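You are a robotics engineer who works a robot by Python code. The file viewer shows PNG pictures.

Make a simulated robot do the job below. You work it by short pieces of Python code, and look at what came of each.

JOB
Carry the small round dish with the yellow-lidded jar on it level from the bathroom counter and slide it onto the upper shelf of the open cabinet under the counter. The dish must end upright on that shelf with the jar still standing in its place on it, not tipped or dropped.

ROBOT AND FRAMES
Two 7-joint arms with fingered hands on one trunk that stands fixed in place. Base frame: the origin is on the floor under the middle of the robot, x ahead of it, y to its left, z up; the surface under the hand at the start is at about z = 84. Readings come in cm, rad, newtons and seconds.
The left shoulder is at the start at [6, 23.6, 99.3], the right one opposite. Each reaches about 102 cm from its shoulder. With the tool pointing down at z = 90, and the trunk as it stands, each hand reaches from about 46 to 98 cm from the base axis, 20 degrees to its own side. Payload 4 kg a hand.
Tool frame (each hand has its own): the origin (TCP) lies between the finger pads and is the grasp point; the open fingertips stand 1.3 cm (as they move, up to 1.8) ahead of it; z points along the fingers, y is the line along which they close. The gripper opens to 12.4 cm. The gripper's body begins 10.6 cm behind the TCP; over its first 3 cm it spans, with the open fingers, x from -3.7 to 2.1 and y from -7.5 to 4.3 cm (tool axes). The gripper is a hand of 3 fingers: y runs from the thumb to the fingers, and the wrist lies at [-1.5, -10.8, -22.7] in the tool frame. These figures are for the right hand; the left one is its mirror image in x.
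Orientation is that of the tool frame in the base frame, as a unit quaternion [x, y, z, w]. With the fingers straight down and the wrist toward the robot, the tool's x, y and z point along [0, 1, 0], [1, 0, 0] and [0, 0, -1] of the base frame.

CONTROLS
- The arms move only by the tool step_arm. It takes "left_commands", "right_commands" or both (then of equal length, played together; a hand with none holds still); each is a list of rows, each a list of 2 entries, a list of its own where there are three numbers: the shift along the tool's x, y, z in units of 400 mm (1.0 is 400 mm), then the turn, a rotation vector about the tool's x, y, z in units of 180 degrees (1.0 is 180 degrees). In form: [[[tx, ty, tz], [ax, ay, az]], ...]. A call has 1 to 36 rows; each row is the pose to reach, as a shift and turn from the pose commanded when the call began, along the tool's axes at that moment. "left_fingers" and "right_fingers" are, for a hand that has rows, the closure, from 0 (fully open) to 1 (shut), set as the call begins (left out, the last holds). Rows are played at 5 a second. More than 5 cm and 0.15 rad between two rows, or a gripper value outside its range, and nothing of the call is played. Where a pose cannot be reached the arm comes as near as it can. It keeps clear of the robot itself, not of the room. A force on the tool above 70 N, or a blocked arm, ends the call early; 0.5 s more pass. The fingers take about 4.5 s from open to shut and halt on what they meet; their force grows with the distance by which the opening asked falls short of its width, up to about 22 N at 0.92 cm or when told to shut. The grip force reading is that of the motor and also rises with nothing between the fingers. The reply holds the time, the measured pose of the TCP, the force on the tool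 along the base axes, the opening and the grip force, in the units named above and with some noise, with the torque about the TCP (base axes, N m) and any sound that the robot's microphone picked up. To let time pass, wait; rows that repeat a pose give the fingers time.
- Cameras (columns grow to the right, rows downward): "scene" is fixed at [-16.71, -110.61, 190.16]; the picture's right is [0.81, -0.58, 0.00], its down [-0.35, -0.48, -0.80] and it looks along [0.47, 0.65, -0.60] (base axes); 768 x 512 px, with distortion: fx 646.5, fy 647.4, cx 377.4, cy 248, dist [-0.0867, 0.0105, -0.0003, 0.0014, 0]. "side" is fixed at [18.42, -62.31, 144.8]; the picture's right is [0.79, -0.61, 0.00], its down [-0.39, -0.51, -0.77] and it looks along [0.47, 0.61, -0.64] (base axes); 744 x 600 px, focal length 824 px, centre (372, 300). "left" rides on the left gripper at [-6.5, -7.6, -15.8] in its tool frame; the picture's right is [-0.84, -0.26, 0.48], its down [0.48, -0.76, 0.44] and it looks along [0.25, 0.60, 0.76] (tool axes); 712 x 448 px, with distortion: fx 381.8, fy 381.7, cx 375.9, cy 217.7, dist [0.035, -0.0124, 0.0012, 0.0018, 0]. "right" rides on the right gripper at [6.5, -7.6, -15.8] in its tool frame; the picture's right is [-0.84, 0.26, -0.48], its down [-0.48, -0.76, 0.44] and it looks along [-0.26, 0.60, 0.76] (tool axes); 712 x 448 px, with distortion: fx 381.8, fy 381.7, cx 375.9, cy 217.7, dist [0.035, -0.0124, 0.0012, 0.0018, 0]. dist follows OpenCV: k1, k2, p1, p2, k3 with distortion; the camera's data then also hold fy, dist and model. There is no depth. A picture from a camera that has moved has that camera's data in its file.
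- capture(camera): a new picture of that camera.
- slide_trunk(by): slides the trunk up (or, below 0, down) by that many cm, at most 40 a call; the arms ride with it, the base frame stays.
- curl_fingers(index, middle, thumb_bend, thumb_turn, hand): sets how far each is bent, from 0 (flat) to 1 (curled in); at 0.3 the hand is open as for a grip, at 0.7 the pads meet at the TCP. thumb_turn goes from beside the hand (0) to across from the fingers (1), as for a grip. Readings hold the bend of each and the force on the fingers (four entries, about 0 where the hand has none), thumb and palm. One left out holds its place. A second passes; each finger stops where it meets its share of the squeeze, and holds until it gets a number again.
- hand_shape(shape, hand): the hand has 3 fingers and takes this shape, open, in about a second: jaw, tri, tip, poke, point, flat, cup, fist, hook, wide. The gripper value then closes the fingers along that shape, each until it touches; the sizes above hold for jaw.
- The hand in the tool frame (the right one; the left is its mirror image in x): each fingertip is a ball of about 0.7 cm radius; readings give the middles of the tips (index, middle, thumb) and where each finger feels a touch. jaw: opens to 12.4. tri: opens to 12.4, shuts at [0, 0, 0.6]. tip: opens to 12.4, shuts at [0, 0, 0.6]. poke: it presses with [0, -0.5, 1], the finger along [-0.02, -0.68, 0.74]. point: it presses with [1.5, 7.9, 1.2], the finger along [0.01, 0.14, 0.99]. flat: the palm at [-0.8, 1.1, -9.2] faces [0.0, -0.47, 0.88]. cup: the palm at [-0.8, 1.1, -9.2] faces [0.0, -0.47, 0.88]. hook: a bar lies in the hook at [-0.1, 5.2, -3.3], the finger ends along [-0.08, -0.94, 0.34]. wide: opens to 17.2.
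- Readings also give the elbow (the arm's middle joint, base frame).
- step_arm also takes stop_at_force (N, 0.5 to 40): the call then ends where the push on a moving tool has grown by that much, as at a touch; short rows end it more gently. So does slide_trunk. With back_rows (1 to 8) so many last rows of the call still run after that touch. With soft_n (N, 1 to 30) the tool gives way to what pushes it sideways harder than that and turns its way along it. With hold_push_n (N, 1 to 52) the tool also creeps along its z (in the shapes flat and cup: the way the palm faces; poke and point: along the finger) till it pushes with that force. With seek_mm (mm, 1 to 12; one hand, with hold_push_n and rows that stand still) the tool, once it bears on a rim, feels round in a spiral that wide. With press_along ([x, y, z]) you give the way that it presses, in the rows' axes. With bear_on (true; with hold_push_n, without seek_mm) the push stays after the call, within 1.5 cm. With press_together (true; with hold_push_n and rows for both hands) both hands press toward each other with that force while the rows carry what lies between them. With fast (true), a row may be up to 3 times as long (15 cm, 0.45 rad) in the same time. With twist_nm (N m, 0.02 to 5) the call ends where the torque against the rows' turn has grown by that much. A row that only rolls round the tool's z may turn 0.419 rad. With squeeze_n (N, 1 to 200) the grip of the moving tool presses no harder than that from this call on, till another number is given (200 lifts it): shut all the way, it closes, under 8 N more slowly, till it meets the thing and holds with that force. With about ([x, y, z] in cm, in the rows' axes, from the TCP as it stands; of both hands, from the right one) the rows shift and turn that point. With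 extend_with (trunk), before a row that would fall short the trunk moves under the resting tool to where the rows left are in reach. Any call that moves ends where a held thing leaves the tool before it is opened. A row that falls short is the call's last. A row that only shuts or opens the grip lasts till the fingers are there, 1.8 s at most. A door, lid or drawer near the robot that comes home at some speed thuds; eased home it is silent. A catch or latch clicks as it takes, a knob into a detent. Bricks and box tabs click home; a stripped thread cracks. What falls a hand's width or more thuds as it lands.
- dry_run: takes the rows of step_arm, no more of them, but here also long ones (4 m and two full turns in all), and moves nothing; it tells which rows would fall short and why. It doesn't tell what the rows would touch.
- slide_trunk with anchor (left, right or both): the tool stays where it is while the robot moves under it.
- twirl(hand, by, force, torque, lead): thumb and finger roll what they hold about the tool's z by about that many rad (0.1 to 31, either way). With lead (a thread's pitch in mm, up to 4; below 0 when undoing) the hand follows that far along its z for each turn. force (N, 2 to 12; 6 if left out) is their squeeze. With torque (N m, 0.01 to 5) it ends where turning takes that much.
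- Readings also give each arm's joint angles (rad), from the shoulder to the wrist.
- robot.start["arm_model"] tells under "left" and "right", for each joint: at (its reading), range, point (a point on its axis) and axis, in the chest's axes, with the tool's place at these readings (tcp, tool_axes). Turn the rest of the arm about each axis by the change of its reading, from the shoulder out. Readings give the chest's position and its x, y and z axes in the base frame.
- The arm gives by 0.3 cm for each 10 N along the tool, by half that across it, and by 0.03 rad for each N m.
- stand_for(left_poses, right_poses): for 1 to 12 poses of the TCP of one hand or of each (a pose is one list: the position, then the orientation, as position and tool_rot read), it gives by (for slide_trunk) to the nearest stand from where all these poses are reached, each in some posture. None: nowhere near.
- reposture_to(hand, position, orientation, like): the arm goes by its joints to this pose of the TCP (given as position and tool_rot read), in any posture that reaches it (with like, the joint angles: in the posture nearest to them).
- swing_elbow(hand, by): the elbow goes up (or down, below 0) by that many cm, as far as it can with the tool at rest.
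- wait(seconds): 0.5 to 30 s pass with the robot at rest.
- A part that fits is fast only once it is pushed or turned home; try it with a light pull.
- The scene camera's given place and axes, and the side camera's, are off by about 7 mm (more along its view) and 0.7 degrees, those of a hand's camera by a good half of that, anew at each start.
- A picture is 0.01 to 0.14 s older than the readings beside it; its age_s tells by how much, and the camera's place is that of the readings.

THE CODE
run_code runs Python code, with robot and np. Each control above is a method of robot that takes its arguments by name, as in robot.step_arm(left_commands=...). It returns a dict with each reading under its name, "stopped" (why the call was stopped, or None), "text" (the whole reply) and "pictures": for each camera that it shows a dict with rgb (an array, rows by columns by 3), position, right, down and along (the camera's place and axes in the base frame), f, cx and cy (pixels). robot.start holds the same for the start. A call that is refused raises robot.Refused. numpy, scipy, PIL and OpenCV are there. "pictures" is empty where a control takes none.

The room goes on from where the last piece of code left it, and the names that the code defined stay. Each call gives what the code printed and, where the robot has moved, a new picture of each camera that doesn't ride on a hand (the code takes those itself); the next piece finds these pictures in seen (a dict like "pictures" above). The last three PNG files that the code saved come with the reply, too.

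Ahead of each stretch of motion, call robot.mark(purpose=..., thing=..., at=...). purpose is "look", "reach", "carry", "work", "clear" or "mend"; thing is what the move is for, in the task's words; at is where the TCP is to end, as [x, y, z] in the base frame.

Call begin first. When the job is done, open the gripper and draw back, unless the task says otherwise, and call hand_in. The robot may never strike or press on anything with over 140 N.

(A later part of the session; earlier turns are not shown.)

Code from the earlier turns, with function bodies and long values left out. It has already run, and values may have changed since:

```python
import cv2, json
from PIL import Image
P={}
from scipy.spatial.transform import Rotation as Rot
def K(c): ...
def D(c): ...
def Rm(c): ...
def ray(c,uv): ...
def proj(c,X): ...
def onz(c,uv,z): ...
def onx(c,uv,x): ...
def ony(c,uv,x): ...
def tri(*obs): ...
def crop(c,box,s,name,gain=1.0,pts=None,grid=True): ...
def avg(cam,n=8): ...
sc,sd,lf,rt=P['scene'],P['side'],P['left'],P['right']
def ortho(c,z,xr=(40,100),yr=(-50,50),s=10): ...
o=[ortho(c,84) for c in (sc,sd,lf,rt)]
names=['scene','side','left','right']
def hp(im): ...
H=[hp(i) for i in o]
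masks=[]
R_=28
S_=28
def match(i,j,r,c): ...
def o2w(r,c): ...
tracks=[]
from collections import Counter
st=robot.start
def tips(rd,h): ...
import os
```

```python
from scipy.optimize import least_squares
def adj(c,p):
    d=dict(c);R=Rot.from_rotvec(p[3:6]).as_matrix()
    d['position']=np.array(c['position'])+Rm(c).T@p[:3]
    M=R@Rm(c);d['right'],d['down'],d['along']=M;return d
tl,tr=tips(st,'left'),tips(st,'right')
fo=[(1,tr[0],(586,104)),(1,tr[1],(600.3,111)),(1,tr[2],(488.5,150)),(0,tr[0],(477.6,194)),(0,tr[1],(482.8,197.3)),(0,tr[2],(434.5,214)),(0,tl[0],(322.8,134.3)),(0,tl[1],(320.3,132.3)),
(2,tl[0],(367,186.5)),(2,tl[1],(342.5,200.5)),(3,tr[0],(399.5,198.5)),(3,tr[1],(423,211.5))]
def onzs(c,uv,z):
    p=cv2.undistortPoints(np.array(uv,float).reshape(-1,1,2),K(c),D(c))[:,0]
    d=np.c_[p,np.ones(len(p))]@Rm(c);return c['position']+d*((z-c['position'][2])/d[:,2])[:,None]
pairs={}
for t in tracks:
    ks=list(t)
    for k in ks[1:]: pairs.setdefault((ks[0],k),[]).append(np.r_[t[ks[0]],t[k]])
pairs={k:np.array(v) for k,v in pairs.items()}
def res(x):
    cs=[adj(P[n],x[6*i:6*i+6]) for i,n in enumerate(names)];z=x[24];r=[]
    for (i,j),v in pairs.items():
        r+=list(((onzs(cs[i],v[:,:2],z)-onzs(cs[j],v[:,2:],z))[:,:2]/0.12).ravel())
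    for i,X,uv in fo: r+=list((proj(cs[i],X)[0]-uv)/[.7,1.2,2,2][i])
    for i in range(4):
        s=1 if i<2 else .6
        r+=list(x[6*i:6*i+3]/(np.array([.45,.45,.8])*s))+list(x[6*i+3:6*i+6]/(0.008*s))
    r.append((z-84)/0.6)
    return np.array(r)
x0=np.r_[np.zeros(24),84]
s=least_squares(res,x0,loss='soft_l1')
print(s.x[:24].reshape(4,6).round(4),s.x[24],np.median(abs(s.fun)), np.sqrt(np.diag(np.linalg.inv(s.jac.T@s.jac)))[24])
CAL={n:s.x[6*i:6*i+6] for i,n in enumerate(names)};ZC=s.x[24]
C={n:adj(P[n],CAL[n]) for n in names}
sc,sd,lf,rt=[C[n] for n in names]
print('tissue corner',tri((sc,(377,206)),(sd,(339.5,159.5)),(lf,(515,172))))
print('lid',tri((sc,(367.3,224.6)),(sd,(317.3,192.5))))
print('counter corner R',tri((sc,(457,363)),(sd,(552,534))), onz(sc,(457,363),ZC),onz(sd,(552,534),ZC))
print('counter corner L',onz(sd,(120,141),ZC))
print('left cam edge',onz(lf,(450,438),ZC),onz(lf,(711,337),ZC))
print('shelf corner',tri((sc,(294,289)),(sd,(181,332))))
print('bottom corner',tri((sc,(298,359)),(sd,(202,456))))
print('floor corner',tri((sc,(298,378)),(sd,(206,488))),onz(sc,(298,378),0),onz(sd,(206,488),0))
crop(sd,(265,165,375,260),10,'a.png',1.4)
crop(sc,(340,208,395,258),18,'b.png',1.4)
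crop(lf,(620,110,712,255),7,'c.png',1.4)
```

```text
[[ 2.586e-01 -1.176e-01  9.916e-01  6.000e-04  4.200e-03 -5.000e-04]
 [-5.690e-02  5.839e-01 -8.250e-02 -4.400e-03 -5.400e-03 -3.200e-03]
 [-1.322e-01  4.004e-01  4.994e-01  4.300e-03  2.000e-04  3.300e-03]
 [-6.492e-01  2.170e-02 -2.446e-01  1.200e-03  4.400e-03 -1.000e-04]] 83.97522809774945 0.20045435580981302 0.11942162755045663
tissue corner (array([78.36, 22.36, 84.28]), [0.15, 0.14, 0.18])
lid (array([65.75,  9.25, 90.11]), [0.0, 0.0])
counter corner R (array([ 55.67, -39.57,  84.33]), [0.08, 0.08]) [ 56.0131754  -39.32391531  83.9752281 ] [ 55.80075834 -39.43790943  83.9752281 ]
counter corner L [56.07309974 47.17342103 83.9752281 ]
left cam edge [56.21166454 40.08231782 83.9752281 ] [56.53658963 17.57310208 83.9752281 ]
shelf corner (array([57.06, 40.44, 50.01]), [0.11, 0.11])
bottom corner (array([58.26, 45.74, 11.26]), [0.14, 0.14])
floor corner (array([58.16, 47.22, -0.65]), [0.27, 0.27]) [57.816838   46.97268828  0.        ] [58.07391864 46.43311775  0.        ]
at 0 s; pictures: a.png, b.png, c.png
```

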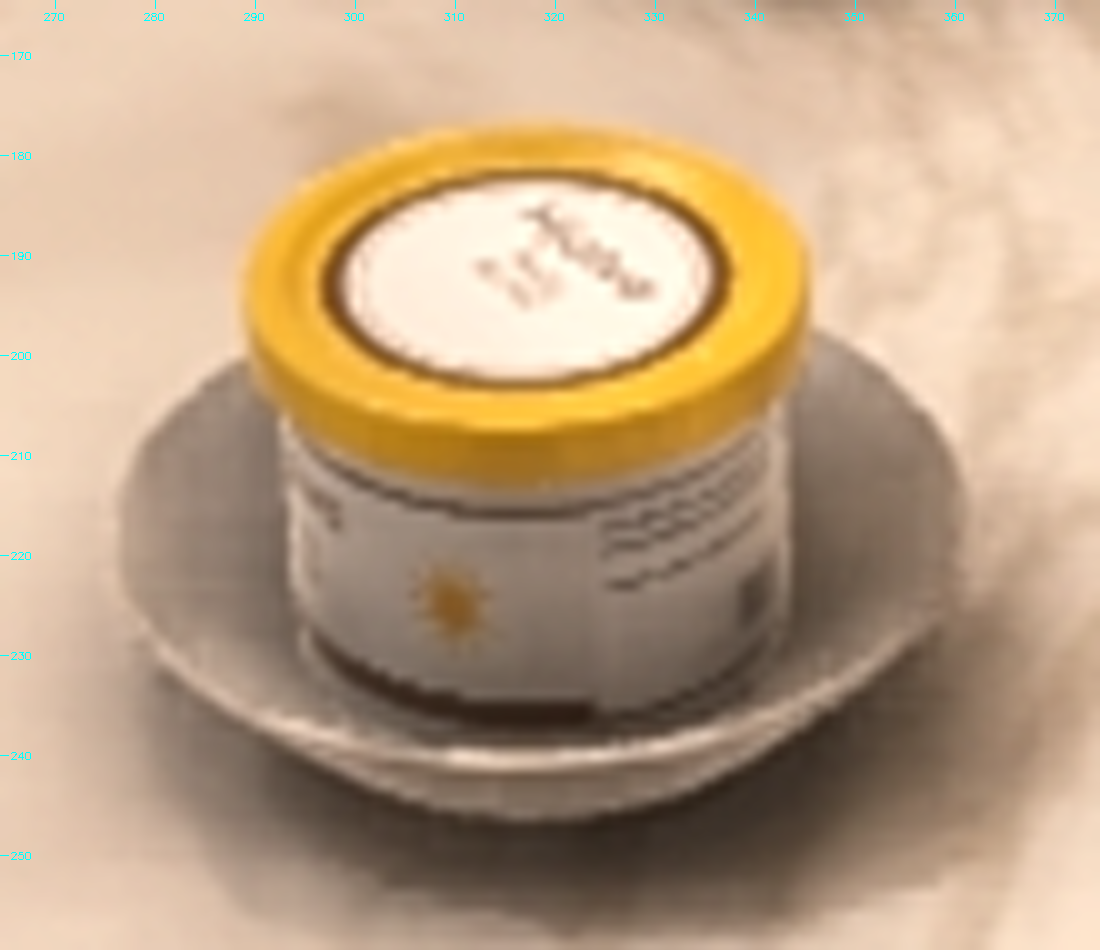

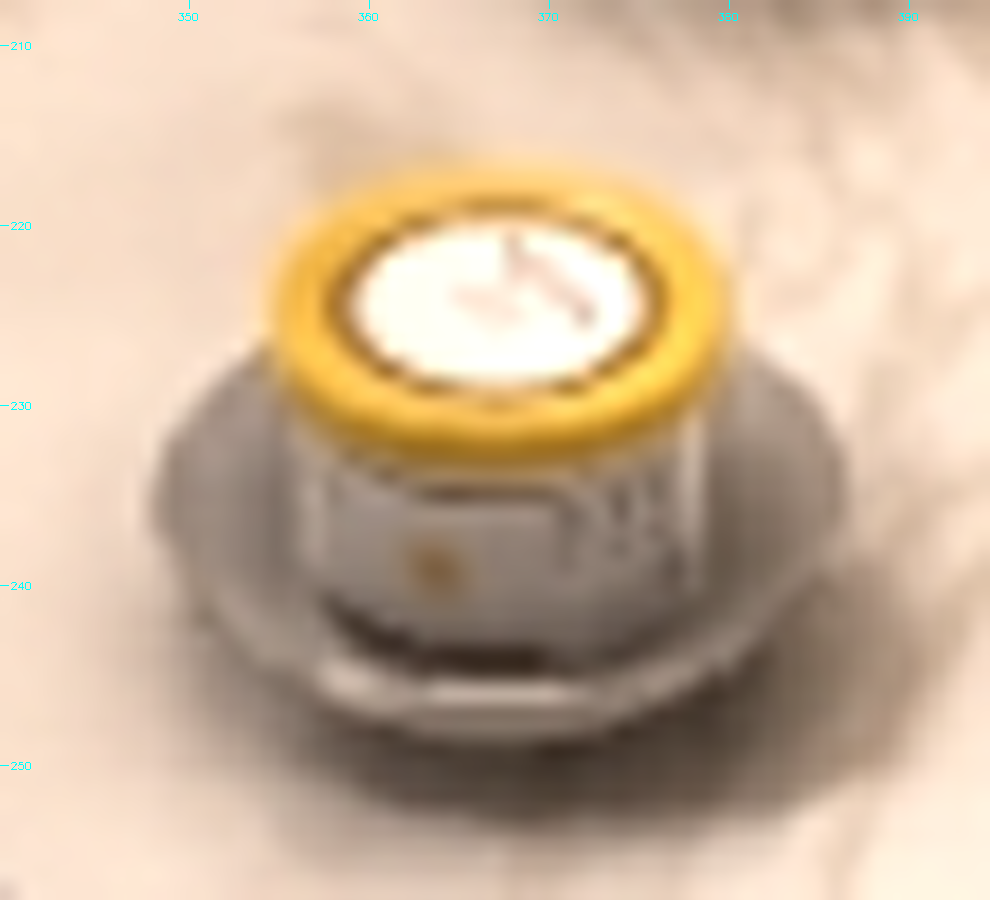

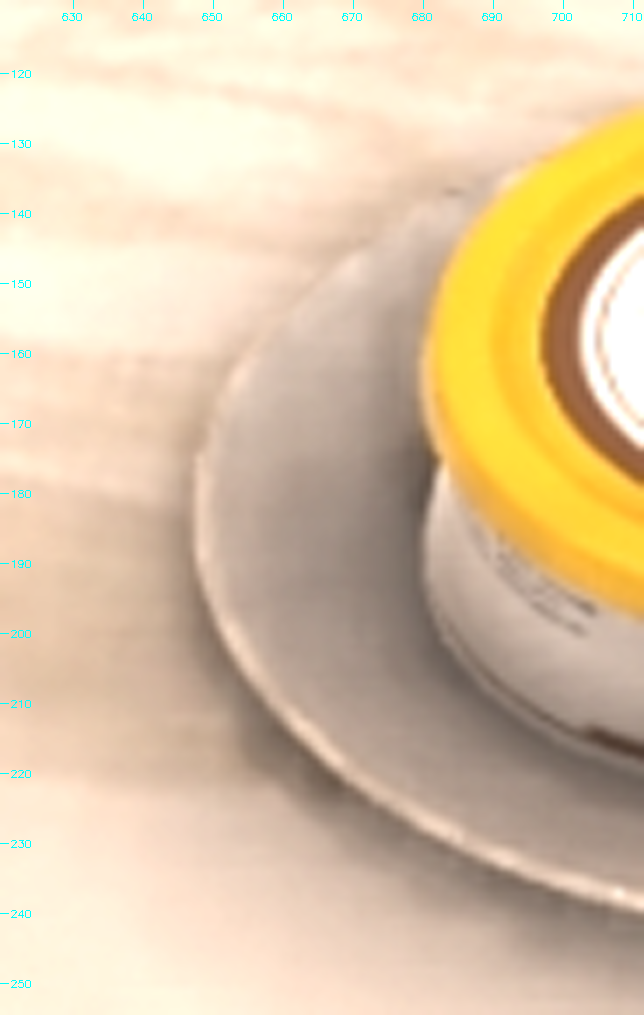

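```python
def fitc(ob,x0):
    def f(x):
        return np.concatenate([np.linalg.norm(onzs(c,uv,x[2])[:,:2]-x[:2],axis=1)-x[3] for c,uv in ob])
    s=least_squares(f,x0);return s.x.round(2),s.fun.round(2)
rim=fitc([(sd,[(276.2,218),(279,209),(287,201.3),(348,198.3),(357,206),(361.2,216),(358,227),(345,236),(318,241.8),(295,238.5),(280,229.5)]),
 (sc,[(348,235.5),(350.5,230),(386.6,234.5),(384,229),(367.5,246.6)]),
 (lf,[(647.3,183),(650,168),(660,153.5),(675,142),(650.5,199),(660,212),(680,227.3),(700,236),(711,239.5)])],[66,9,86,5.3]);print(rim)
ring=fitc([(sd,[(296.6,193),(337.8,192),(317,181.2),(317,203.7)]),(sc,[(357.7,224.5),(376.7,224),(367,218.6),(367,229.6)]),(lf,[(696.8,158),(700,147.5),(711,137.5),(700,169),(711,178.5)])],[66,9,90,2.5]);print(ring)
def circ(x,y,z,r,n=80):
    t=np.linspace(0,2*np.pi,n);return np.c_[x+r*np.cos(t),y+r*np.sin(t),np.full(n,z)]
x,y,z,_=ring[0]
print('lid r',np.linalg.norm(onzs(sd,[(289,193),(345.6,192)],z)[:,:2]-[x,y],axis=1))
for zz in [84,84.3,84.6,85,85.5]:
    print(zz,'base/foot r',np.linalg.norm(onzs(sd,[(318,246.7),(318,237.3),(294,226),(343.8,224)],zz)[:,:2]-rim[0][:2],axis=1).round(2))
W=np.r_[circ(*rim[0]),circ(*ring[0])]
crop(sd,(265,165,375,260),10,'a.png',1.4,proj(sd,W))
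for xx in [58,59,60]:
    print(xx,onx(sd,(181,332),xx),onx(sd,(300,466),xx),onx(sd,(400,578),xx),onx(sc,(294,289),xx),onx(sc,(395,396),xx))
print('counter underside',onx(sd,(300,322),56),onx(sd,(124,157),56),onx(sc,(456,371),56))
print('door R top',onz(sc,(282,458),81),onz(sc,(450,370),81),'door L',onz(sd,(126,163),81),onz(sd,(35,194),81))
crop(sd,(140,290,240,380),10,'b.png',2)
crop(lf,(420,320,712,448),4,'c.png',2)
```

```text
(array([66.01,  9.57, 86.33,  5.4 ]), array([-0.08, -0.  ,  0.09,  0.11, -0.07, -0.07,  0.08,  0.05,  0.06,
        0.06,  0.04, -0.02, -0.03, -0.14, -0.  , -0.08,  0.01,  0.04,
        0.03,  0.  ,  0.03, -0.03, -0.05, -0.03,  0.01]))
(array([65.92,  9.55, 89.99,  2.57]), array([-0.06, -0.03, -0.1 ,  0.08,  0.01,  0.01,  0.17, -0.04, -0.  ,
       -0.01, -0.04,  0.02, -0.01]))
lid r [3.43320374 3.5044369 ]
84 base/foot r [3.26 1.25 3.57 3.5 ]
84.3 base/foot r [3.67 1.67 3.39 3.33]
84.6 base/foot r [4.09 2.09 3.26 3.2 ]
85 base/foot r [4.64 2.66 3.18 3.12]
85.5 base/foot r [5.33 3.36 3.23 3.18]
58 [58.         42.87071776 47.63352537] [58.          5.74885903 47.21096662] [ 58.         -17.62654596  47.08223456] [58.         42.43051173 48.30744493] [ 58.         -14.57296124  48.02307522]
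59 [59.         45.51515853 45.20770436] [59.          7.46275106 44.77455315] [ 59.         -16.49861471  44.64259411] [59.         44.49135319 46.39706374] [ 59.         -13.28250357  46.10885086]
60 [60.         48.15959929 42.78188334] [60.          9.17664309 42.33813968] [ 60.         -15.37068347  42.20295367] [60.         46.55219466 44.48668254] [ 60.        -11.9920459  44.1946265]
counter underside [56.         -0.50044977 81.04271148] [56.         46.73566667 81.48338677] [ 56.         -39.28838452  81.36470376]
door R top [ 13.06073032 -36.51599327  81.        ] [ 55.34700373 -38.02507592  81.        ] door L [55.75614202 45.72874187 81.        ] [41.78315602 45.64626741 81.        ]
at 0 s; pictures: a.png, b.png, c.png
```

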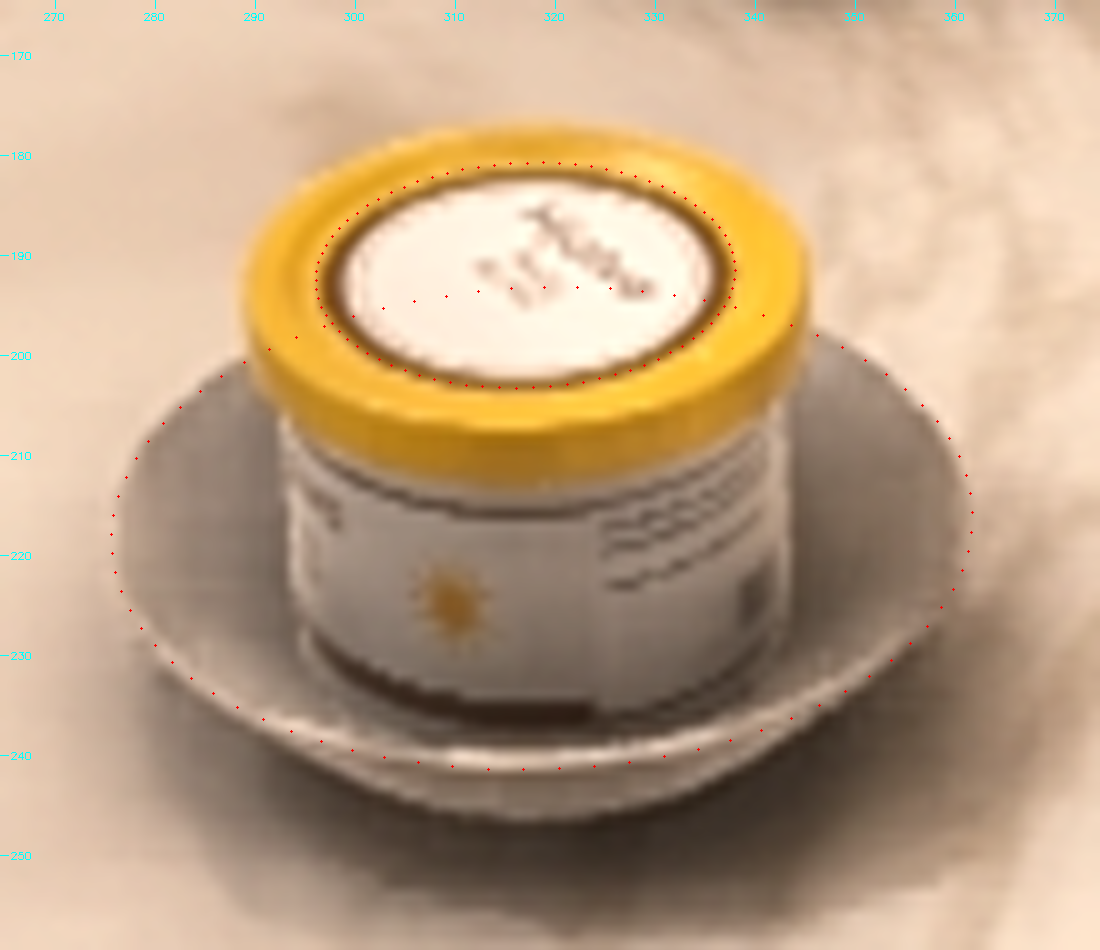

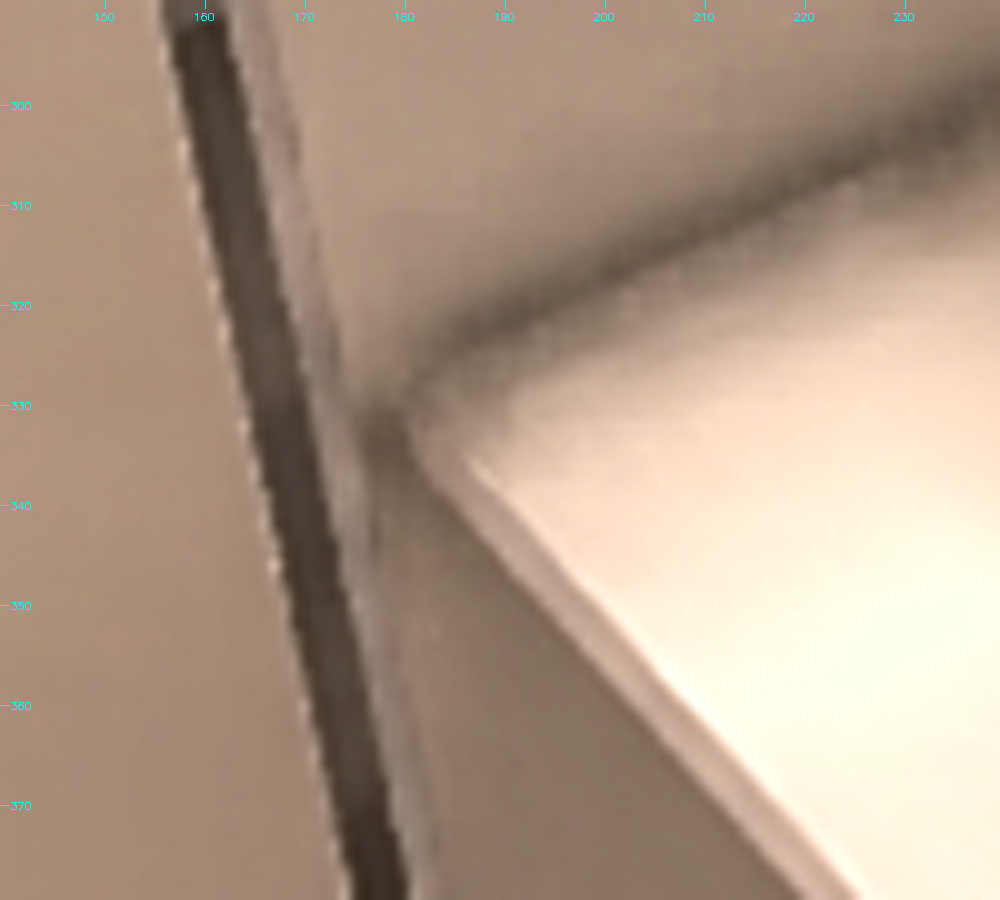

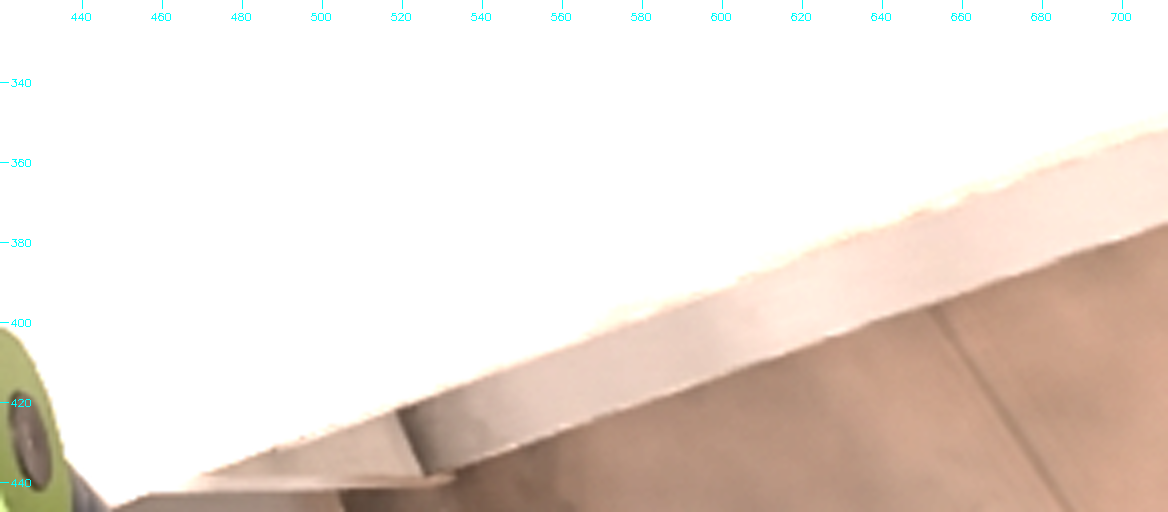

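```python
# shelf edge from left cam + side cam
for z in [45,46,47,48]:
    print(z,onz(lf,(540,434),z).round(2),onz(lf,(711,375),z).round(2),onz(lf,(526,437),z).round(2),onz(sd,(225.5,379.5),z).round(2),onz(sd,(180.5,329),z).round(2))
# finger links
print('thumb',[ (ony(sd,uv,-19.15)-st['right_position']).round(2) for uv in [(514,70),(498,118),(488.5,150)]])
print('middle',[ (ony(sd,uv,yy)-st['right_position']).round(2) for uv,yy in [((621,50),-20.9),((613.5,87.5),-20.35),((600.3,111),-20.0)]])
print('index',[ (ony(sd,uv,yy)-st['right_position']).round(2) for uv,yy in [((592,50),-18.2),((591,82.5),-18.25),((586,104),-18.3)]])
AM=st['arm_model']
def fk(h,q,chest):
    m=AM[h];R=np.eye(3);t=np.zeros(3);pts=[];ax=[]
    for i in range(7):
        p=np.array(m['point'][i]);a=np.array(m['axis'][i]);a=a/np.linalg.norm(a)
        pts.append(R@p+t+chest);ax.append(R@a)
        Ri=Rot.from_rotvec(a*(q[i]-m['at'][i])).as_matrix()
        t=R@(p-Ri@p)+t;R=R@Ri
    return R@np.array(m['tcp'])+t+chest,R@np.array(m['tool_axes']).T,np.array(pts),np.array(ax)
def ik(h,q,chest,p,R,n=60):
    q=np.array(q,float);rg=np.array(AM[h]['range'])
    for k in range(n):
        x,Rc,pts,ax=fk(h,q,chest)
        e=np.r_[(p-x)/30,Rot.from_matrix(R@Rc.T).as_rotvec()]
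        if np.linalg.norm(e)<1e-4:break
        J=np.vstack([np.cross(ax,x-pts).T/30,ax.T])
        dq=J.T@np.linalg.solve(J@J.T+1e-4*np.eye(6),e)
        q=np.clip(q+dq*min(1,.1/abs(dq).max()),rg[:,0],rg[:,1])
    return q,np.linalg.norm(e)
R0=np.array([[0,1,0],[1,0,0],[0,0,-1.]]).T
def Rg(tilt,yaw,h='left'):
    sg=1 if h=='left' else -1
    return Rot.from_euler('z',yaw,degrees=True).as_matrix()@Rot.from_euler('x',-sg*tilt,degrees=True).as_matrix()@R0
ch=np.array(st['chest position'])
for tilt,yaw in [(0,-10),(20,25),(28,35),(35,40)]:
    R=Rg(tilt,yaw)
    print('tilt',tilt,'wrist',(R@[1.5,-10.8,-22.7]).round(1),'cam',(R@[-6.5,-7.6,-15.8]).round(1))
    q,e=ik('left',st['left_joint angles'],ch,np.array([66,9.55,86]),R);print(' grasp',q.round(2),round(e,4),fk('left',q,ch)[2][3].round(1))
    q1,e=ik('left',q,ch,np.array([45,9.55,90]),R);print(' out',q1.round(2),round(e,4),fk('left',q1,ch)[2][3].round(1))
    for dz in [0,-15,-25,-35]:
        c2=ch+[0,0,dz]
        q2,e2=ik('left',q1,c2,np.array([45,9.55,51]),R)
        q3,e=ik('left',q2,c2,np.array([69,9.55,50]),R);pts=fk('left',q3,c2)[2]
        seg=np.r_[np.linspace(pts[3],pts[4],10),np.linspace(pts[4],pts[5],30)]
        d=np.hypot(np.maximum(56-seg[:,0],0),np.maximum(abs(seg[:,2]-82.6)-1.4,0)).min()
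        print('   dz',dz,q2.round(2),q3.round(2),round(e+e2,4),'elbow',pts[3].round(1),'d',d.round(1))
def rows_to(p0,R0_,poses):
    out=[]
    for p,R in poses:
        out.append([(R0_.T@(np.array(p)-p0)/40).tolist(),(Rot.from_matrix(R0_.T@R).as_rotvec()/np.pi).tolist()])
    return out
pL=np.array(st['left_position']);RL=Rot.from_quat(st['left_tool_rot']).as_matrix()
R=Rg(28,35)
d=robot.dry_run(left_commands=rows_to(pL,RL,[([64,10,96],R),([66,9.55,86],R),([66,9.55,90],R),([45,9.55,90],R),([45,9.55,51],R),([69,9.55,50],R)]))
print(d['text'])
```

```text
45 [56.22 37.97 45.  ] [56.25 11.48 45.  ] [56.46 40.31 45.  ] [59.32 30.34 45.  ] [59.4  46.53 45.  ]
46 [56.17 37.83 46.  ] [56.2  11.68 46.  ] [56.41 40.14 46.  ] [58.91 29.4  46.  ] [58.98 45.43 46.  ]
47 [56.12 37.69 47.  ] [56.15 11.88 47.  ] [56.36 39.97 47.  ] [58.5  28.46 47.  ] [58.57 44.33 47.  ]
48 [56.07 37.55 48.  ] [56.1  12.08 48.  ] [56.3 39.8 48. ] [58.08 27.53 48.  ] [58.15 43.23 48.  ]
thumb [array([-4.77, -0.06,  6.37]), array([-6.07, -0.06,  2.45]), array([-6.83, -0.06, -0.35])]
middle [array([ 6.93, -1.81,  5.65]), array([ 7.73, -1.26,  1.66]), array([ 6.91, -0.91, -0.59])]
index [array([6.43, 0.89, 4.88]), array([7.09, 0.84, 1.57]), array([ 6.85,  0.79, -0.52])]
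tilt 0 wrist [-10.4   3.4  22.7] cam [-8.6 -5.1 15.8]
 grasp [-0.4   0.58 -0.18  1.88 -1.15  0.26  1.05] 0.0 [ 29.2  25.7 131.7]
 out [-0.83  0.16 -0.39  2.46 -1.51  0.38  1.58] 0.0 [ 13.7  30.8 137.9]
   dz 0 [-0.02  1.27  0.01  2.26 -2.86  1.04  2.69] [-0.07  1.32 -0.07  1.57 -2.74  0.4   2.51] 0.052 elbow [ 45.3  23.3 106. ] d 0.0
   dz -15 [-0.3   0.85 -0.09  2.48 -2.77  0.8   2.77] [-0.3   1.02 -0.24  1.76 -2.68  0.24  2.6 ] 0.0 elbow [ 40.4  20.4 104.4] d 1.1
   dz -25 [-0.47  0.53 -0.16  2.53 -2.54  0.55  2.6 ] [-0.49  0.85 -0.41  1.81 -2.41  0.07  2.41] 0.0 elbow [ 35.2  18.7 101.1] d 2.5
   dz -35 [-0.79  0.26 -0.39  2.49 -1.9   0.34  1.98] [-0.34  0.64 -0.13  1.79 -1.09  0.28  0.96] 0.0 elbow [31.5 25.6 95. ] d 4.0
tilt 20 wrist [-13.7   3.7  20.8] cam [-6.6 -3.9 17.1]
 grasp [-0.48  0.56 -0.28  2.   -1.74  0.32  2.36] 0.0 [ 27.9  24.6 132.7]
 out [-0.66  0.13 -0.19  2.56 -1.77  0.56  2.54] 0.0 [ 13.5  32.1 137.6]
   dz 0 [ 0.34  1.39  0.25  2.29 -2.86  1.36  3.  ] [ 0.25  1.36  0.29  1.65 -2.64  0.76  2.74] 0.0502 elbow [ 44.7  33.  100.7] d 2.9
   dz -15 [ 0.25  0.99  0.42  2.55 -2.61  1.26  3.  ] [ 0.19  1.04  0.35  1.86 -2.38  0.73  2.61] 0.0001 elbow [41.7 34.3 98.5] d 4.0
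   dz -25 [ 0.07  0.61  0.41  2.57 -2.36  0.98  3.  ] [ 0.03  0.81  0.25  1.92 -2.13  0.59  2.51] 0.123 elbow [37.3 32.  97.6] d 5.3
   dz -35 [-0.62  0.24 -0.19  2.57 -2.03  0.58  2.82] [-0.54  0.65 -0.39  1.91 -1.66  0.23  2.31] 0.0717 elbow [29.6 21.8 96.5] d 7.0
tilt 28 wrist [-15.7   3.6  19.3] cam [-7.2 -3.  17. ]
 grasp [-0.37  0.54 -0.13  2.07 -2.01  0.46  2.8 ] 0.0 [ 28.4  26.9 132.2]
 out [-0.53  0.13 -0.02  2.57 -1.91  0.67  2.92] 0.1326 [ 13.9  32.5 137.4]
   dz 0 [ 0.53  1.49  0.34  2.31 -2.86  1.51  3.  ] [ 0.43  1.45  0.48  1.69 -2.76  0.94  2.8 ] 0.2027 elbow [43.  37.8 95.4] d 5.6
   dz -15 [ 0.51  1.19  0.61  2.57 -2.7   1.54  3.  ] [ 0.44  1.18  0.65  1.91 -2.5   0.99  2.65] 0.0195 elbow [41.2 40.9 91.3] d 6.7
   dz -25 [ 0.47  0.87  0.82  2.57 -2.39  1.38  3.  ] [ 0.42  0.98  0.74  1.98 -2.28  0.97  2.55] 0.2099 elbow [38.6 41.3 88.9] d 8.0
   dz -35 [-0.05  0.28  0.44  2.57 -2.08  0.83  3.  ] [-0.    0.62  0.29  1.98 -1.97  0.62  2.6 ] 0.1886 elbow [32.1 32.7 93.1] d 9.0
tilt 35 wrist [-17.4   4.   17.7] cam [-8.2 -2.  16.7]
 grasp [-0.09  0.55  0.18  2.14 -2.18  0.64  3.  ] 0.0037 [ 29.8  31.6 130.4]
 out [ 0.12  0.18  0.67  2.57 -2.02  0.85  3.  ] 0.2367 [ 16.2  35.6 136. ]
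   dz 0 [ 0.62  1.55  0.35  2.33 -2.86  1.59  3.  ] [ 0.45  1.48  0.46  1.71 -2.86  1.    3.  ] 0.4226 elbow [42.7 38.3 94.2] d 7.0
   dz -15 [ 0.64  1.33  0.65  2.57 -2.86  1.68  3.  ] [ 0.56  1.28  0.76  1.95 -2.66  1.11  2.73] 0.053 elbow [40.3 43.9 86.3] d 9.3
   dz -25 [ 0.64  1.08  0.94  2.57 -2.53  1.62  3.  ] [ 0.58  1.12  0.92  2.03 -2.45  1.13  2.62] 0.2807 elbow [38.5 45.2 82.4] d 10.9
   dz -35 [ 0.64  0.65  1.21  2.57 -2.13  1.31  3.  ] [ 0.53  0.89  0.98  2.05 -2.19  1.06  2.56] 0.2969 elbow [35.4 44.2 81.6] d 12.0
left hand would fall short: row 4, 5, 6 (row 4: joint 4 at its end (1 is at the shoulder); short by 2.5 cm and 0.0 rad; another posture of the arm reaches the last pose; with extend_with the robot looks for a place from which the rows are in reach)
left fingertips at the last pose, as now bent (base frame): [[75.1, 12.8, 50.1], [74.3, 14.0, 49.3], [63.4, 5.5, 49.9]]
at 0 s; pictures: scene, side
```

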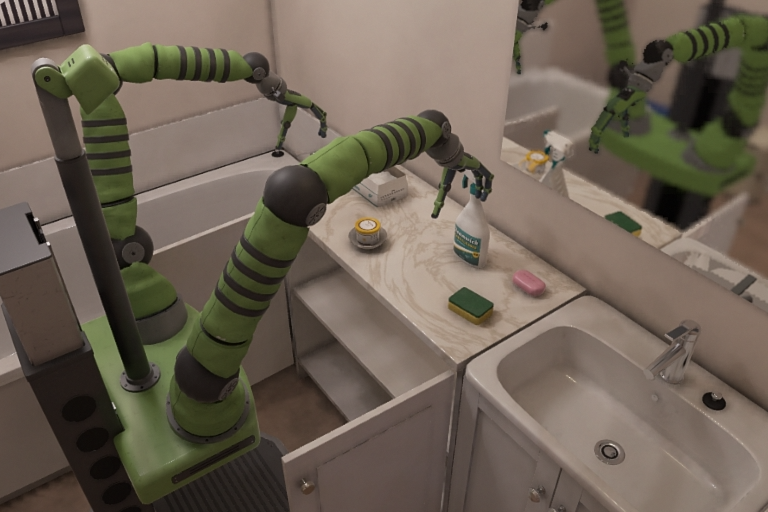

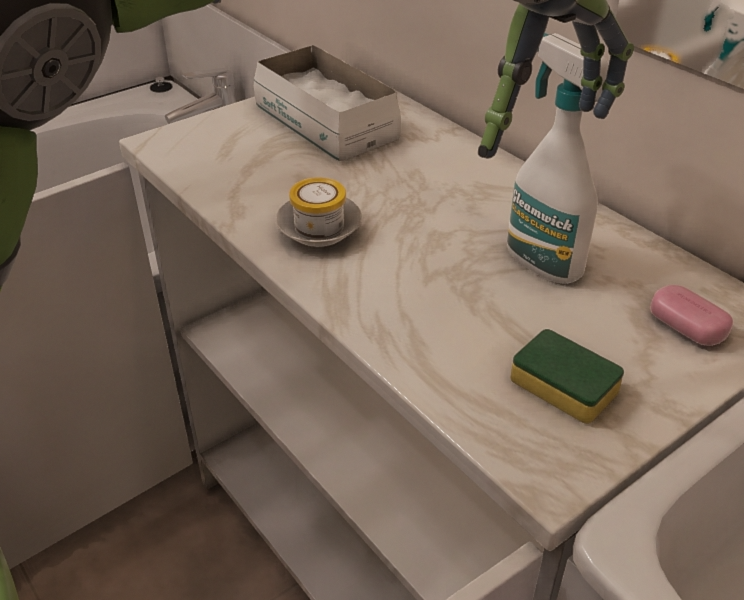

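```python
def boxd(p,lo,hi): return np.linalg.norm(np.maximum(np.maximum(np.array(lo)-p,p-np.array(hi)),0),axis=-1)
OBS={'counter':([55.8,-40,78.5],[100,47.5,84]),'doorL':([13,44.5,8],[100,47.5,81]),'doorR':([13,-39.5,8],[100,-35.5,81]),'shelf':([59,-38,44],[100,46,45.8])}
def spheres(h,q,chest):
    x,R,pts,ax=fk(h,q,chest);sg=-1 if h=='left' else 1
    S=[np.c_[np.linspace(pts[1],pts[3],12),np.full(12,7.)],np.c_[np.linspace(pts[3],pts[4],5),np.linspace(7,5.5,5)],np.c_[np.linspace(pts[4],pts[5],16),np.linspace(5.5,4.5,16)],
       np.c_[np.linspace(pts[5],x+R@[0,-3,-12],6),np.full(6,4.5)],np.r_[x+R@[6.5*sg,-7.6,-15.8],3][None]]
    return np.vstack(S)
def clear(h,q,chest):
    S=spheres(h,q,chest)
    return {k:round(float((boxd(S[:,:3],*v)-S[:,3]).min()),1) for k,v in OBS.items()}
OBS['counter']=([55.8,-40,81],[100,47.5,84]);OBS['rail']=([57.8,-40,77.8],[60,47.5,84])
def marg(h,q):
    rg=np.array(AM[h]['range']);return np.minimum(q-rg[:,0],rg[:,1]-q).min()
def manifold(h,q,chest,p,R,n=14,step=.25):
    out=[q]
    for sg in (1,-1):
        qq=q.copy();prev=None
        for k in range(n):
            x,Rc,pts,ax=fk(h,qq,chest);J=np.vstack([np.cross(ax,x-pts).T/30,ax.T]);v=np.linalg.svd(J)[2][-1]
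            if prev is None: v=v*sg*np.sign(v[2])
            elif v@prev<0: v=-v
            prev=v;qq,e=ik(h,qq+step*v,chest,p,R,8)
            if e>2e-3 or marg(h,qq)<.02:break
            out.append(qq)
    return out
import time;t0=time.time()
res_=[]
h='left'
for tilt in (0,30,-30):
  for wy in (-50,-25,0,25):   # heading of wrist->TCP
    w=Rg(tilt,0)@[1.5,-10.8,-22.7];yaw=wy-np.degrees(np.arctan2(-w[1],-w[0]));R=Rg(tilt,yaw)
    for y in (-15,10,28):
      for dz in (-20,-34):
        c2=ch+[0,0,dz];q=np.array(st['left_joint angles'])
        q,e=ik(h,q,c2,np.array([68,y,48.]),R,80)
        if e>2e-3: continue
        ms=manifold(h,q,c2,np.array([68,y,48.]),R)
        ms=[m for m in ms if marg(h,m)>.15] or ms
        b=max(ms,key=lambda m:min(clear(h,m,c2).values()))
        print(tilt,wy,round(yaw),y,dz,'nat',min(clear(h,q,c2).values()),q.round(1),'best',min(clear(h,b,c2).values()),b.round(1),fk(h,b,c2)[2][3].round(0))
print(time.time()-t0)
```

```text
0 -50 -42 -15 -34 nat -2.2 [-0.4  1.   0.2  1.4 -0.8  0.4  0.4] best 2.7 [ 0.2  1.5  1.4  1.4 -1.9  1.1  0.6] [46. 27. 66.]
0 -50 -42 10 -20 nat -3.9 [ 0.1  0.9  0.2  1.7 -0.7  0.  -0.2] best -2.2 [ 0.5  1.1  0.8  1.7 -1.7  0.4  0.5] [40. 43. 88.]
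0 -50 -42 10 -34 nat -1.9 [ 0.1  0.7  0.3  1.7 -0.4  0.3 -0.3] best -1.0 [-0.9  1.2 -1.3  1.7  1.7  1.  -1.7] [32.  3. 88.]
0 -50 -42 28 -20 nat -2.4 [ 0.6  0.9  0.4  1.7 -0.3  0.2 -0.9] best -2.4 [ 0.6  0.9  0.4  1.7 -0.3  0.2 -0.9] [35. 47. 95.]
0 -50 -42 28 -34 nat -1.7 [ 0.5  0.6  0.4  1.7 -0.1  0.4 -1. ] best -0.9 [-0.6  1.3 -1.5  1.7  1.8  1.4 -1.9] [39.  9. 82.]
0 -25 -17 -15 -20 nat -1.5 [-0.6  1.2 -0.2  1.4 -1.4  0.3  1.6] best 2.6 [ 0.2  1.8  1.4  1.4 -2.4  1.3  1. ] [44. 24. 68.]
0 -25 -17 -15 -34 nat -0.2 [-0.6  1.   0.   1.5 -1.1  0.5  1.1] best 2.6 [ 0.1  1.5  1.3  1.5 -2.1  1.3  1.1] [46. 25. 68.]
0 -25 -17 10 -20 nat -2.1 [-0.6  1.  -0.6  1.8 -0.8 -0.3  0.9] best 1.6 [-1.   1.8 -1.5  1.8 -0.9 -1.   1.8] [31. -8. 82.]
0 -25 -17 10 -34 nat -0.4 [-0.3  0.7 -0.2  1.8 -1.   0.1  0.8] best 0.1 [ 0.3  0.8  0.7  1.8 -1.6  0.6  1.1] [35. 39. 88.]
0 -25 -17 28 -20 nat -1.9 [ 0.1  0.8 -0.1  1.8 -0.6 -0.1  0.1] best 1.7 [-0.6  1.8 -1.7  1.8 -0.8 -1.4  1.6] [39.  1. 77.]
0 -25 -17 28 -34 nat 0.1 [ 0.2  0.5  0.1  1.8 -0.5  0.2 -0.1] best 0.4 [ 0.4  0.6  0.3  1.8 -1.   0.2  0.3] [29. 42. 92.]
0 0 8 -15 -20 nat -0.8 [-0.6  1.3 -0.   1.4 -1.4  0.6  1.8] best 2.7 [ 0.1  1.8  1.3  1.4 -2.5  1.5  1.5] [45. 20. 70.]
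0 0 8 -15 -34 nat 0.6 [-0.6  1.   0.   1.4 -1.2  0.8  1.6] best 2.7 [ 0.   1.5  1.3  1.4 -2.2  1.6  1.5] [46. 20. 68.]
0 0 8 10 -20 nat -1.9 [-0.3  1.  -0.2  1.8 -2.   0.4  2.2] best -0.5 [ 0.4  1.2  0.8  1.8 -2.2  1.   1.7] [42. 39. 88.]
0 0 8 10 -34 nat 0.3 [-0.4  0.7 -0.2  1.8 -1.4  0.4  1.6] best 1.0 [-1.   1.  -1.   1.8  1.   0.2 -0.5] [28.  5. 93.]
0 0 8 28 -20 nat -1.7 [-0.5  1.1 -0.9  1.9 -0.8 -0.3  1.1] best 2.4 [-0.8  1.9 -1.7  1.9 -0.9 -1.1  2. ] [36. -2. 76.]
0 0 8 28 -34 nat 0.4 [-0.3  0.6 -0.5  1.9 -1.2  0.1  1.2] best 1.0 [ 0.4  0.6  0.5  1.9 -1.7  0.6  1.4] [30. 42. 91.]
0 25 33 -15 -20 nat -0.9 [-0.6  1.3  0.   1.2 -1.2  1.   2. ] best 2.6 [-0.   1.8  1.4  1.2 -2.5  1.8  1.8] [44. 15. 70.]
0 25 33 -15 -34 nat 0.3 [-0.7  1.1  0.   1.2 -1.1  1.1  1.8] best 2.6 [-0.1  1.6  1.3  1.2 -2.2  1.8  1.8] [45. 15. 67.]
0 25 33 10 -20 nat -2.4 [-0.4  1.  -0.2  1.7 -1.6  0.6  2.2] best 0.2 [-1.   1.4 -1.1  1.7  0.8  0.2  0.4] [31. -4. 94.]
0 25 33 10 -34 nat -0.5 [-0.4  0.8 -0.1  1.7 -1.3  0.8  1.9] best 1.8 [-1.2  1.4 -1.4  1.7  1.   0.6  0.2] [25. -7. 82.]
0 25 33 28 -20 nat -2.5 [-0.2  0.9 -0.3  1.8 -1.9  0.4  2.3] best -0.4 [ 0.6  1.   0.7  1.8 -2.1  1.1  1.9] [37. 46. 91.]
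0 25 33 28 -34 nat -0.3 [-0.3  0.6 -0.3  1.9 -1.4  0.5  1.7] best 0.2 [ 0.4  0.7  0.6  1.9 -1.7  0.9  1.8] [32. 42. 90.]
30 -50 0 -15 -20 nat 0.7 [-0.7  1.2 -0.5  1.6 -0.5 -0.4  1.3] best 5.6 [-1.2  1.8 -1.3  1.6 -0.7 -0.9  2.4] [ 24. -12.  80.]
30 -50 0 -15 -34 nat 2.3 [-0.7  0.9 -0.3  1.7 -0.7 -0.1  1.4] best 6.4 [-1.3  1.8 -1.6  1.7 -0.9 -1.1  2.7] [ 22. -13.  68.]
30 -50 0 10 -20 nat -0.7 [ 0.2  0.9  0.1  1.8 -0.4 -0.3  0.4] best 5.0 [-0.8  1.8 -1.5  1.8 -0.7 -1.4  2.1] [34. -5. 78.]
30 -50 0 10 -34 nat 2.3 [ 0.2  0.7  0.2  1.9 -0.3 -0.   0.3] best 2.9 [-0.9  1.1 -1.2  1.9 -1.2 -1.   1.9] [33.  5. 88.]
30 -50 0 28 -20 nat -5.2 [ 0.8  0.9  0.6  1.7 -0.1  0.  -0.4] best -0.7 [ 0.2  0.9 -0.3  1.7  1.7  0.5 -1.8] [38. 37. 99.]
30 -50 0 28 -34 nat -5.4 [ 0.7  0.6  0.5  1.8  0.3  0.2 -0.5] best -0.7 [ 0.   0.6 -0.3  1.8  1.3  0.5 -1.3] [31. 36. 93.]
30 -25 25 -15 -20 nat 1.6 [-0.4  1.2  0.1  1.7 -2.2  0.6  3. ] best 7.4 [ 0.3  1.8  1.2  1.7 -2.7  1.4  2.1] [44. 28. 67.]
30 -25 25 -15 -34 nat 5.0 [-0.7  0.9 -0.2  1.7 -1.8  0.4  2.7] best 7.4 [ 0.2  1.5  1.3  1.7 -2.3  1.4  2.1] [46. 29. 66.]
30 -25 25 10 -20 nat 2.6 [-0.7  1.2 -0.8  2.  -0.4 -0.6  1.4] best 7.2 [-1.   1.8 -1.4  2.  -0.6 -1.   2.4] [29. -9. 80.]
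30 -25 25 10 -34 nat 5.3 [-0.8  0.9 -0.9  2.  -0.7 -0.4  1.6] best 7.4 [-1.1  1.6 -1.5  2.  -0.9 -1.   2.5] [27. -8. 77.]
30 -25 25 28 -20 nat 2.4 [ 0.1  0.8 -0.2  1.9 -0.4 -0.5  0.7] best 5.0 [-0.6  1.8 -1.6  1.9 -0.6 -1.3  2.3] [39.  2. 76.]
30 -25 25 28 -34 nat 2.1 [ 0.1  0.5 -0.1  2.  -0.4 -0.2  0.6] best 5.0 [-0.2  0.6 -0.5  2.  -0.9 -0.3  1.3] [30. 32. 96.]
30 0 50 -15 -34 nat 6.0 [-0.7  1.  -0.   1.6 -1.5  0.9  2.8] best 8.1 [ 0.1  1.6  1.3  1.6 -2.5  1.8  2.4] [46. 22. 63.]
30 0 50 10 -20 nat 2.1 [ 0.2  1.   0.5  2.  -2.3  1.1  3. ] best -0.9 [ 0.4  1.2  0.8  2.  -2.4  1.3  2.8] [41. 41. 86.]
30 0 50 10 -34 nat 5.4 [-0.3  0.7 -0.1  2.  -2.   0.7  3. ] best 5.2 [ 0.1  0.7  0.4  2.  -2.   0.9  2.8] [35. 34. 91.]
30 0 50 28 -20 nat 1.2 [ 0.5  0.9  0.4  2.  -2.6  0.8  3. ] best -4.1 [ 0.7  1.   0.7  2.  -2.5  0.9  2.7] [33. 51. 90.]
30 0 50 28 -34 nat 6.3 [ 0.1  0.5 -0.   2.1 -2.3  0.5  3. ] best 2.6 [ 0.3  0.5  0.3  2.1 -2.2  0.6  2.8] [28. 41. 93.]
30 25 75 -15 -34 nat 5.5 [-0.7  1.2  0.1  1.3 -1.2  1.2  2.9] best 7.5 [-1.3  1.5 -1.   1.3  0.   0.8  2.2] [ 20. -11.  80.]
-30 -50 -93 -15 -20 nat -1.2 [-0.6  1.2 -0.3  1.6 -1.2 -0.4 -0. ] best 4.2 [-1.2  1.9 -1.4  1.6 -0.7 -1.3  0.7] [ 23. -12.  78.]
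-30 -50 -93 -15 -34 nat 0.2 [-0.1  1.   0.5  1.6 -1.1  0.2 -0.5] best 4.9 [ 0.3  1.5  1.3  1.6 -1.8  0.9 -0.4] [45. 31. 65.]
-30 -50 -93 10 -20 nat 0.1 [ 0.5  1.   0.6  1.8 -0.9  0.1 -1.2] best 0.1 [ 0.5  1.   0.6  1.8 -0.9  0.1 -1.2] [39. 44. 90.]
-30 -50 -93 10 -34 nat -2.5 [ 0.5  0.8  0.7  1.8 -0.4  0.3 -1.5] best 1.2 [ 0.3  0.7  0.5  1.8  0.1  0.2 -1.9] [34. 40. 89.]
-30 -50 -93 28 -20 nat -5.2 [ 0.9  1.   0.8  1.7 -0.4  0.4 -2. ] best -4.1 [ 0.5  0.9  0.3  1.7  0.7  0.4 -2.8] [34. 46. 96.]
-30 -50 -93 28 -34 nat -5.4 [ 0.8  0.7  0.7  1.8  0.1  0.5 -2.2] best 0.0 [ 0.1  0.6 -0.2  1.8  0.9  0.7 -2.8] [31. 38. 93.]
-30 -25 -68 -15 -20 nat 0.4 [-0.4  1.2  0.1  1.6 -2.5  0.4  1.4] best 5.4 [ 0.3  1.7  1.2  1.6 -2.5  1.   0.2] [45. 27. 70.]
-30 -25 -68 -15 -34 nat 3.2 [-0.6  0.9 -0.1  1.6 -1.8  0.2  0.9] best 5.4 [ 0.2  1.5  1.3  1.6 -2.2  1.1  0.2] [46. 27. 65.]
-30 -25 -68 10 -20 nat 0.7 [-0.6  1.  -0.6  1.9 -0.8 -0.6 -0.2] best 5.3 [-1.   1.9 -1.5  1.9 -0.6 -1.3  0.7] [29. -9. 79.]
-30 -25 -68 10 -34 nat 3.1 [-0.4  0.6 -0.3  2.  -1.  -0.2 -0.2] best 5.4 [-1.1  1.6 -1.6  2.  -0.9 -1.3  0.7] [28. -9. 75.]
-30 -25 -68 28 -20 nat -0.7 [ 0.5  0.8  0.3  1.9 -0.9 -0.2 -0.9] best 4.8 [-0.6  1.8 -1.6  1.9 -0.7 -1.6  0.5] [39.  1. 77.]
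-30 -25 -68 28 -34 nat -3.4 [ 0.7  0.6  0.6  1.9 -0.4  0.1 -1.3] best 1.9 [ 0.2  0.5  0.1  1.9  1.3  0.2 -2.9] [28. 39. 94.]
-30 0 -43 -15 -20 nat 2.4 [-0.6  1.2 -0.   1.5 -1.9  0.6  1.4] best 5.9 [ 0.2  1.9  1.3  1.5 -2.7  1.4  0.5] [44. 21. 67.]
-30 0 -43 -15 -34 nat 4.2 [-0.6  1.   0.   1.5 -1.6  0.6  1. ] best 5.9 [ 0.   1.6  1.3  1.5 -2.4  1.4  0.6] [46. 21. 65.]
-30 0 -43 10 -20 nat 0.9 [-0.1  1.   0.1  1.9 -2.6  0.6  1.6] best 1.4 [ 0.3  1.1  0.7  1.9 -2.5  0.9  1.1] [42. 38. 90.]
-30 0 -43 10 -34 nat 3.8 [-0.3  0.7 -0.   2.  -2.2  0.4  1.3] best 4.2 [-0.7  0.7 -0.5  2.  -2.7  0.2  2. ] [30. 18. 97.]
-30 0 -43 28 -20 nat 1.4 [-0.5  1.1 -0.9  2.  -0.6 -0.7 -0. ] best 5.9 [-0.8  1.9 -1.6  2.  -0.6 -1.3  0.8] [35. -4. 76.]
-30 0 -43 28 -34 nat 4.1 [-0.6  0.7 -0.9  2.  -0.9 -0.4  0.1] best 5.9 [-0.9  1.6 -1.7  2.  -0.9 -1.2  0.8] [34. -3. 76.]
-30 25 -18 -15 -20 nat 2.1 [-0.7  1.4  0.   1.2 -1.5  0.9  1.3] best 5.4 [-1.3  1.8 -1.3  1.2  0.8  0.5 -0. ] [ 20. -14.  80.]
-30 25 -18 -15 -34 nat 3.6 [-0.7  1.1  0.1  1.3 -1.4  1.   1.1] best 5.4 [-0.1  1.5  1.2  1.3 -2.3  1.6  0.9] [45. 15. 68.]
-30 25 -18 10 -20 nat 0.3 [-0.4  1.  -0.1  1.8 -2.1  0.7  1.7] best 3.2 [-0.9  1.3 -0.9  1.8 -2.6  0.2  2.7] [31. -2. 97.]
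-30 25 -18 10 -34 nat 2.8 [-0.4  0.8 -0.1  1.8 -1.7  0.7  1.3] best 4.4 [-1.1  1.1 -1.   1.8 -0.3  0.   0.3] [25.  0. 91.]
-30 25 -18 28 -20 nat 0.4 [-0.   0.9 -0.1  1.9 -2.5  0.6  1.8] best 2.0 [ 0.5  1.   0.6  1.9 -2.4  0.9  1.3] [37. 44. 93.]
-30 25 -18 28 -34 nat 3.2 [-0.2  0.6 -0.2  2.  -2.1  0.5  1.4] best 3.5 [ 0.2  0.6  0.4  2.  -2.   0.7  1.2] [31. 38. 92.]
1.9843015670776367
at 0 s; pictures: none, as the robot has not moved
```

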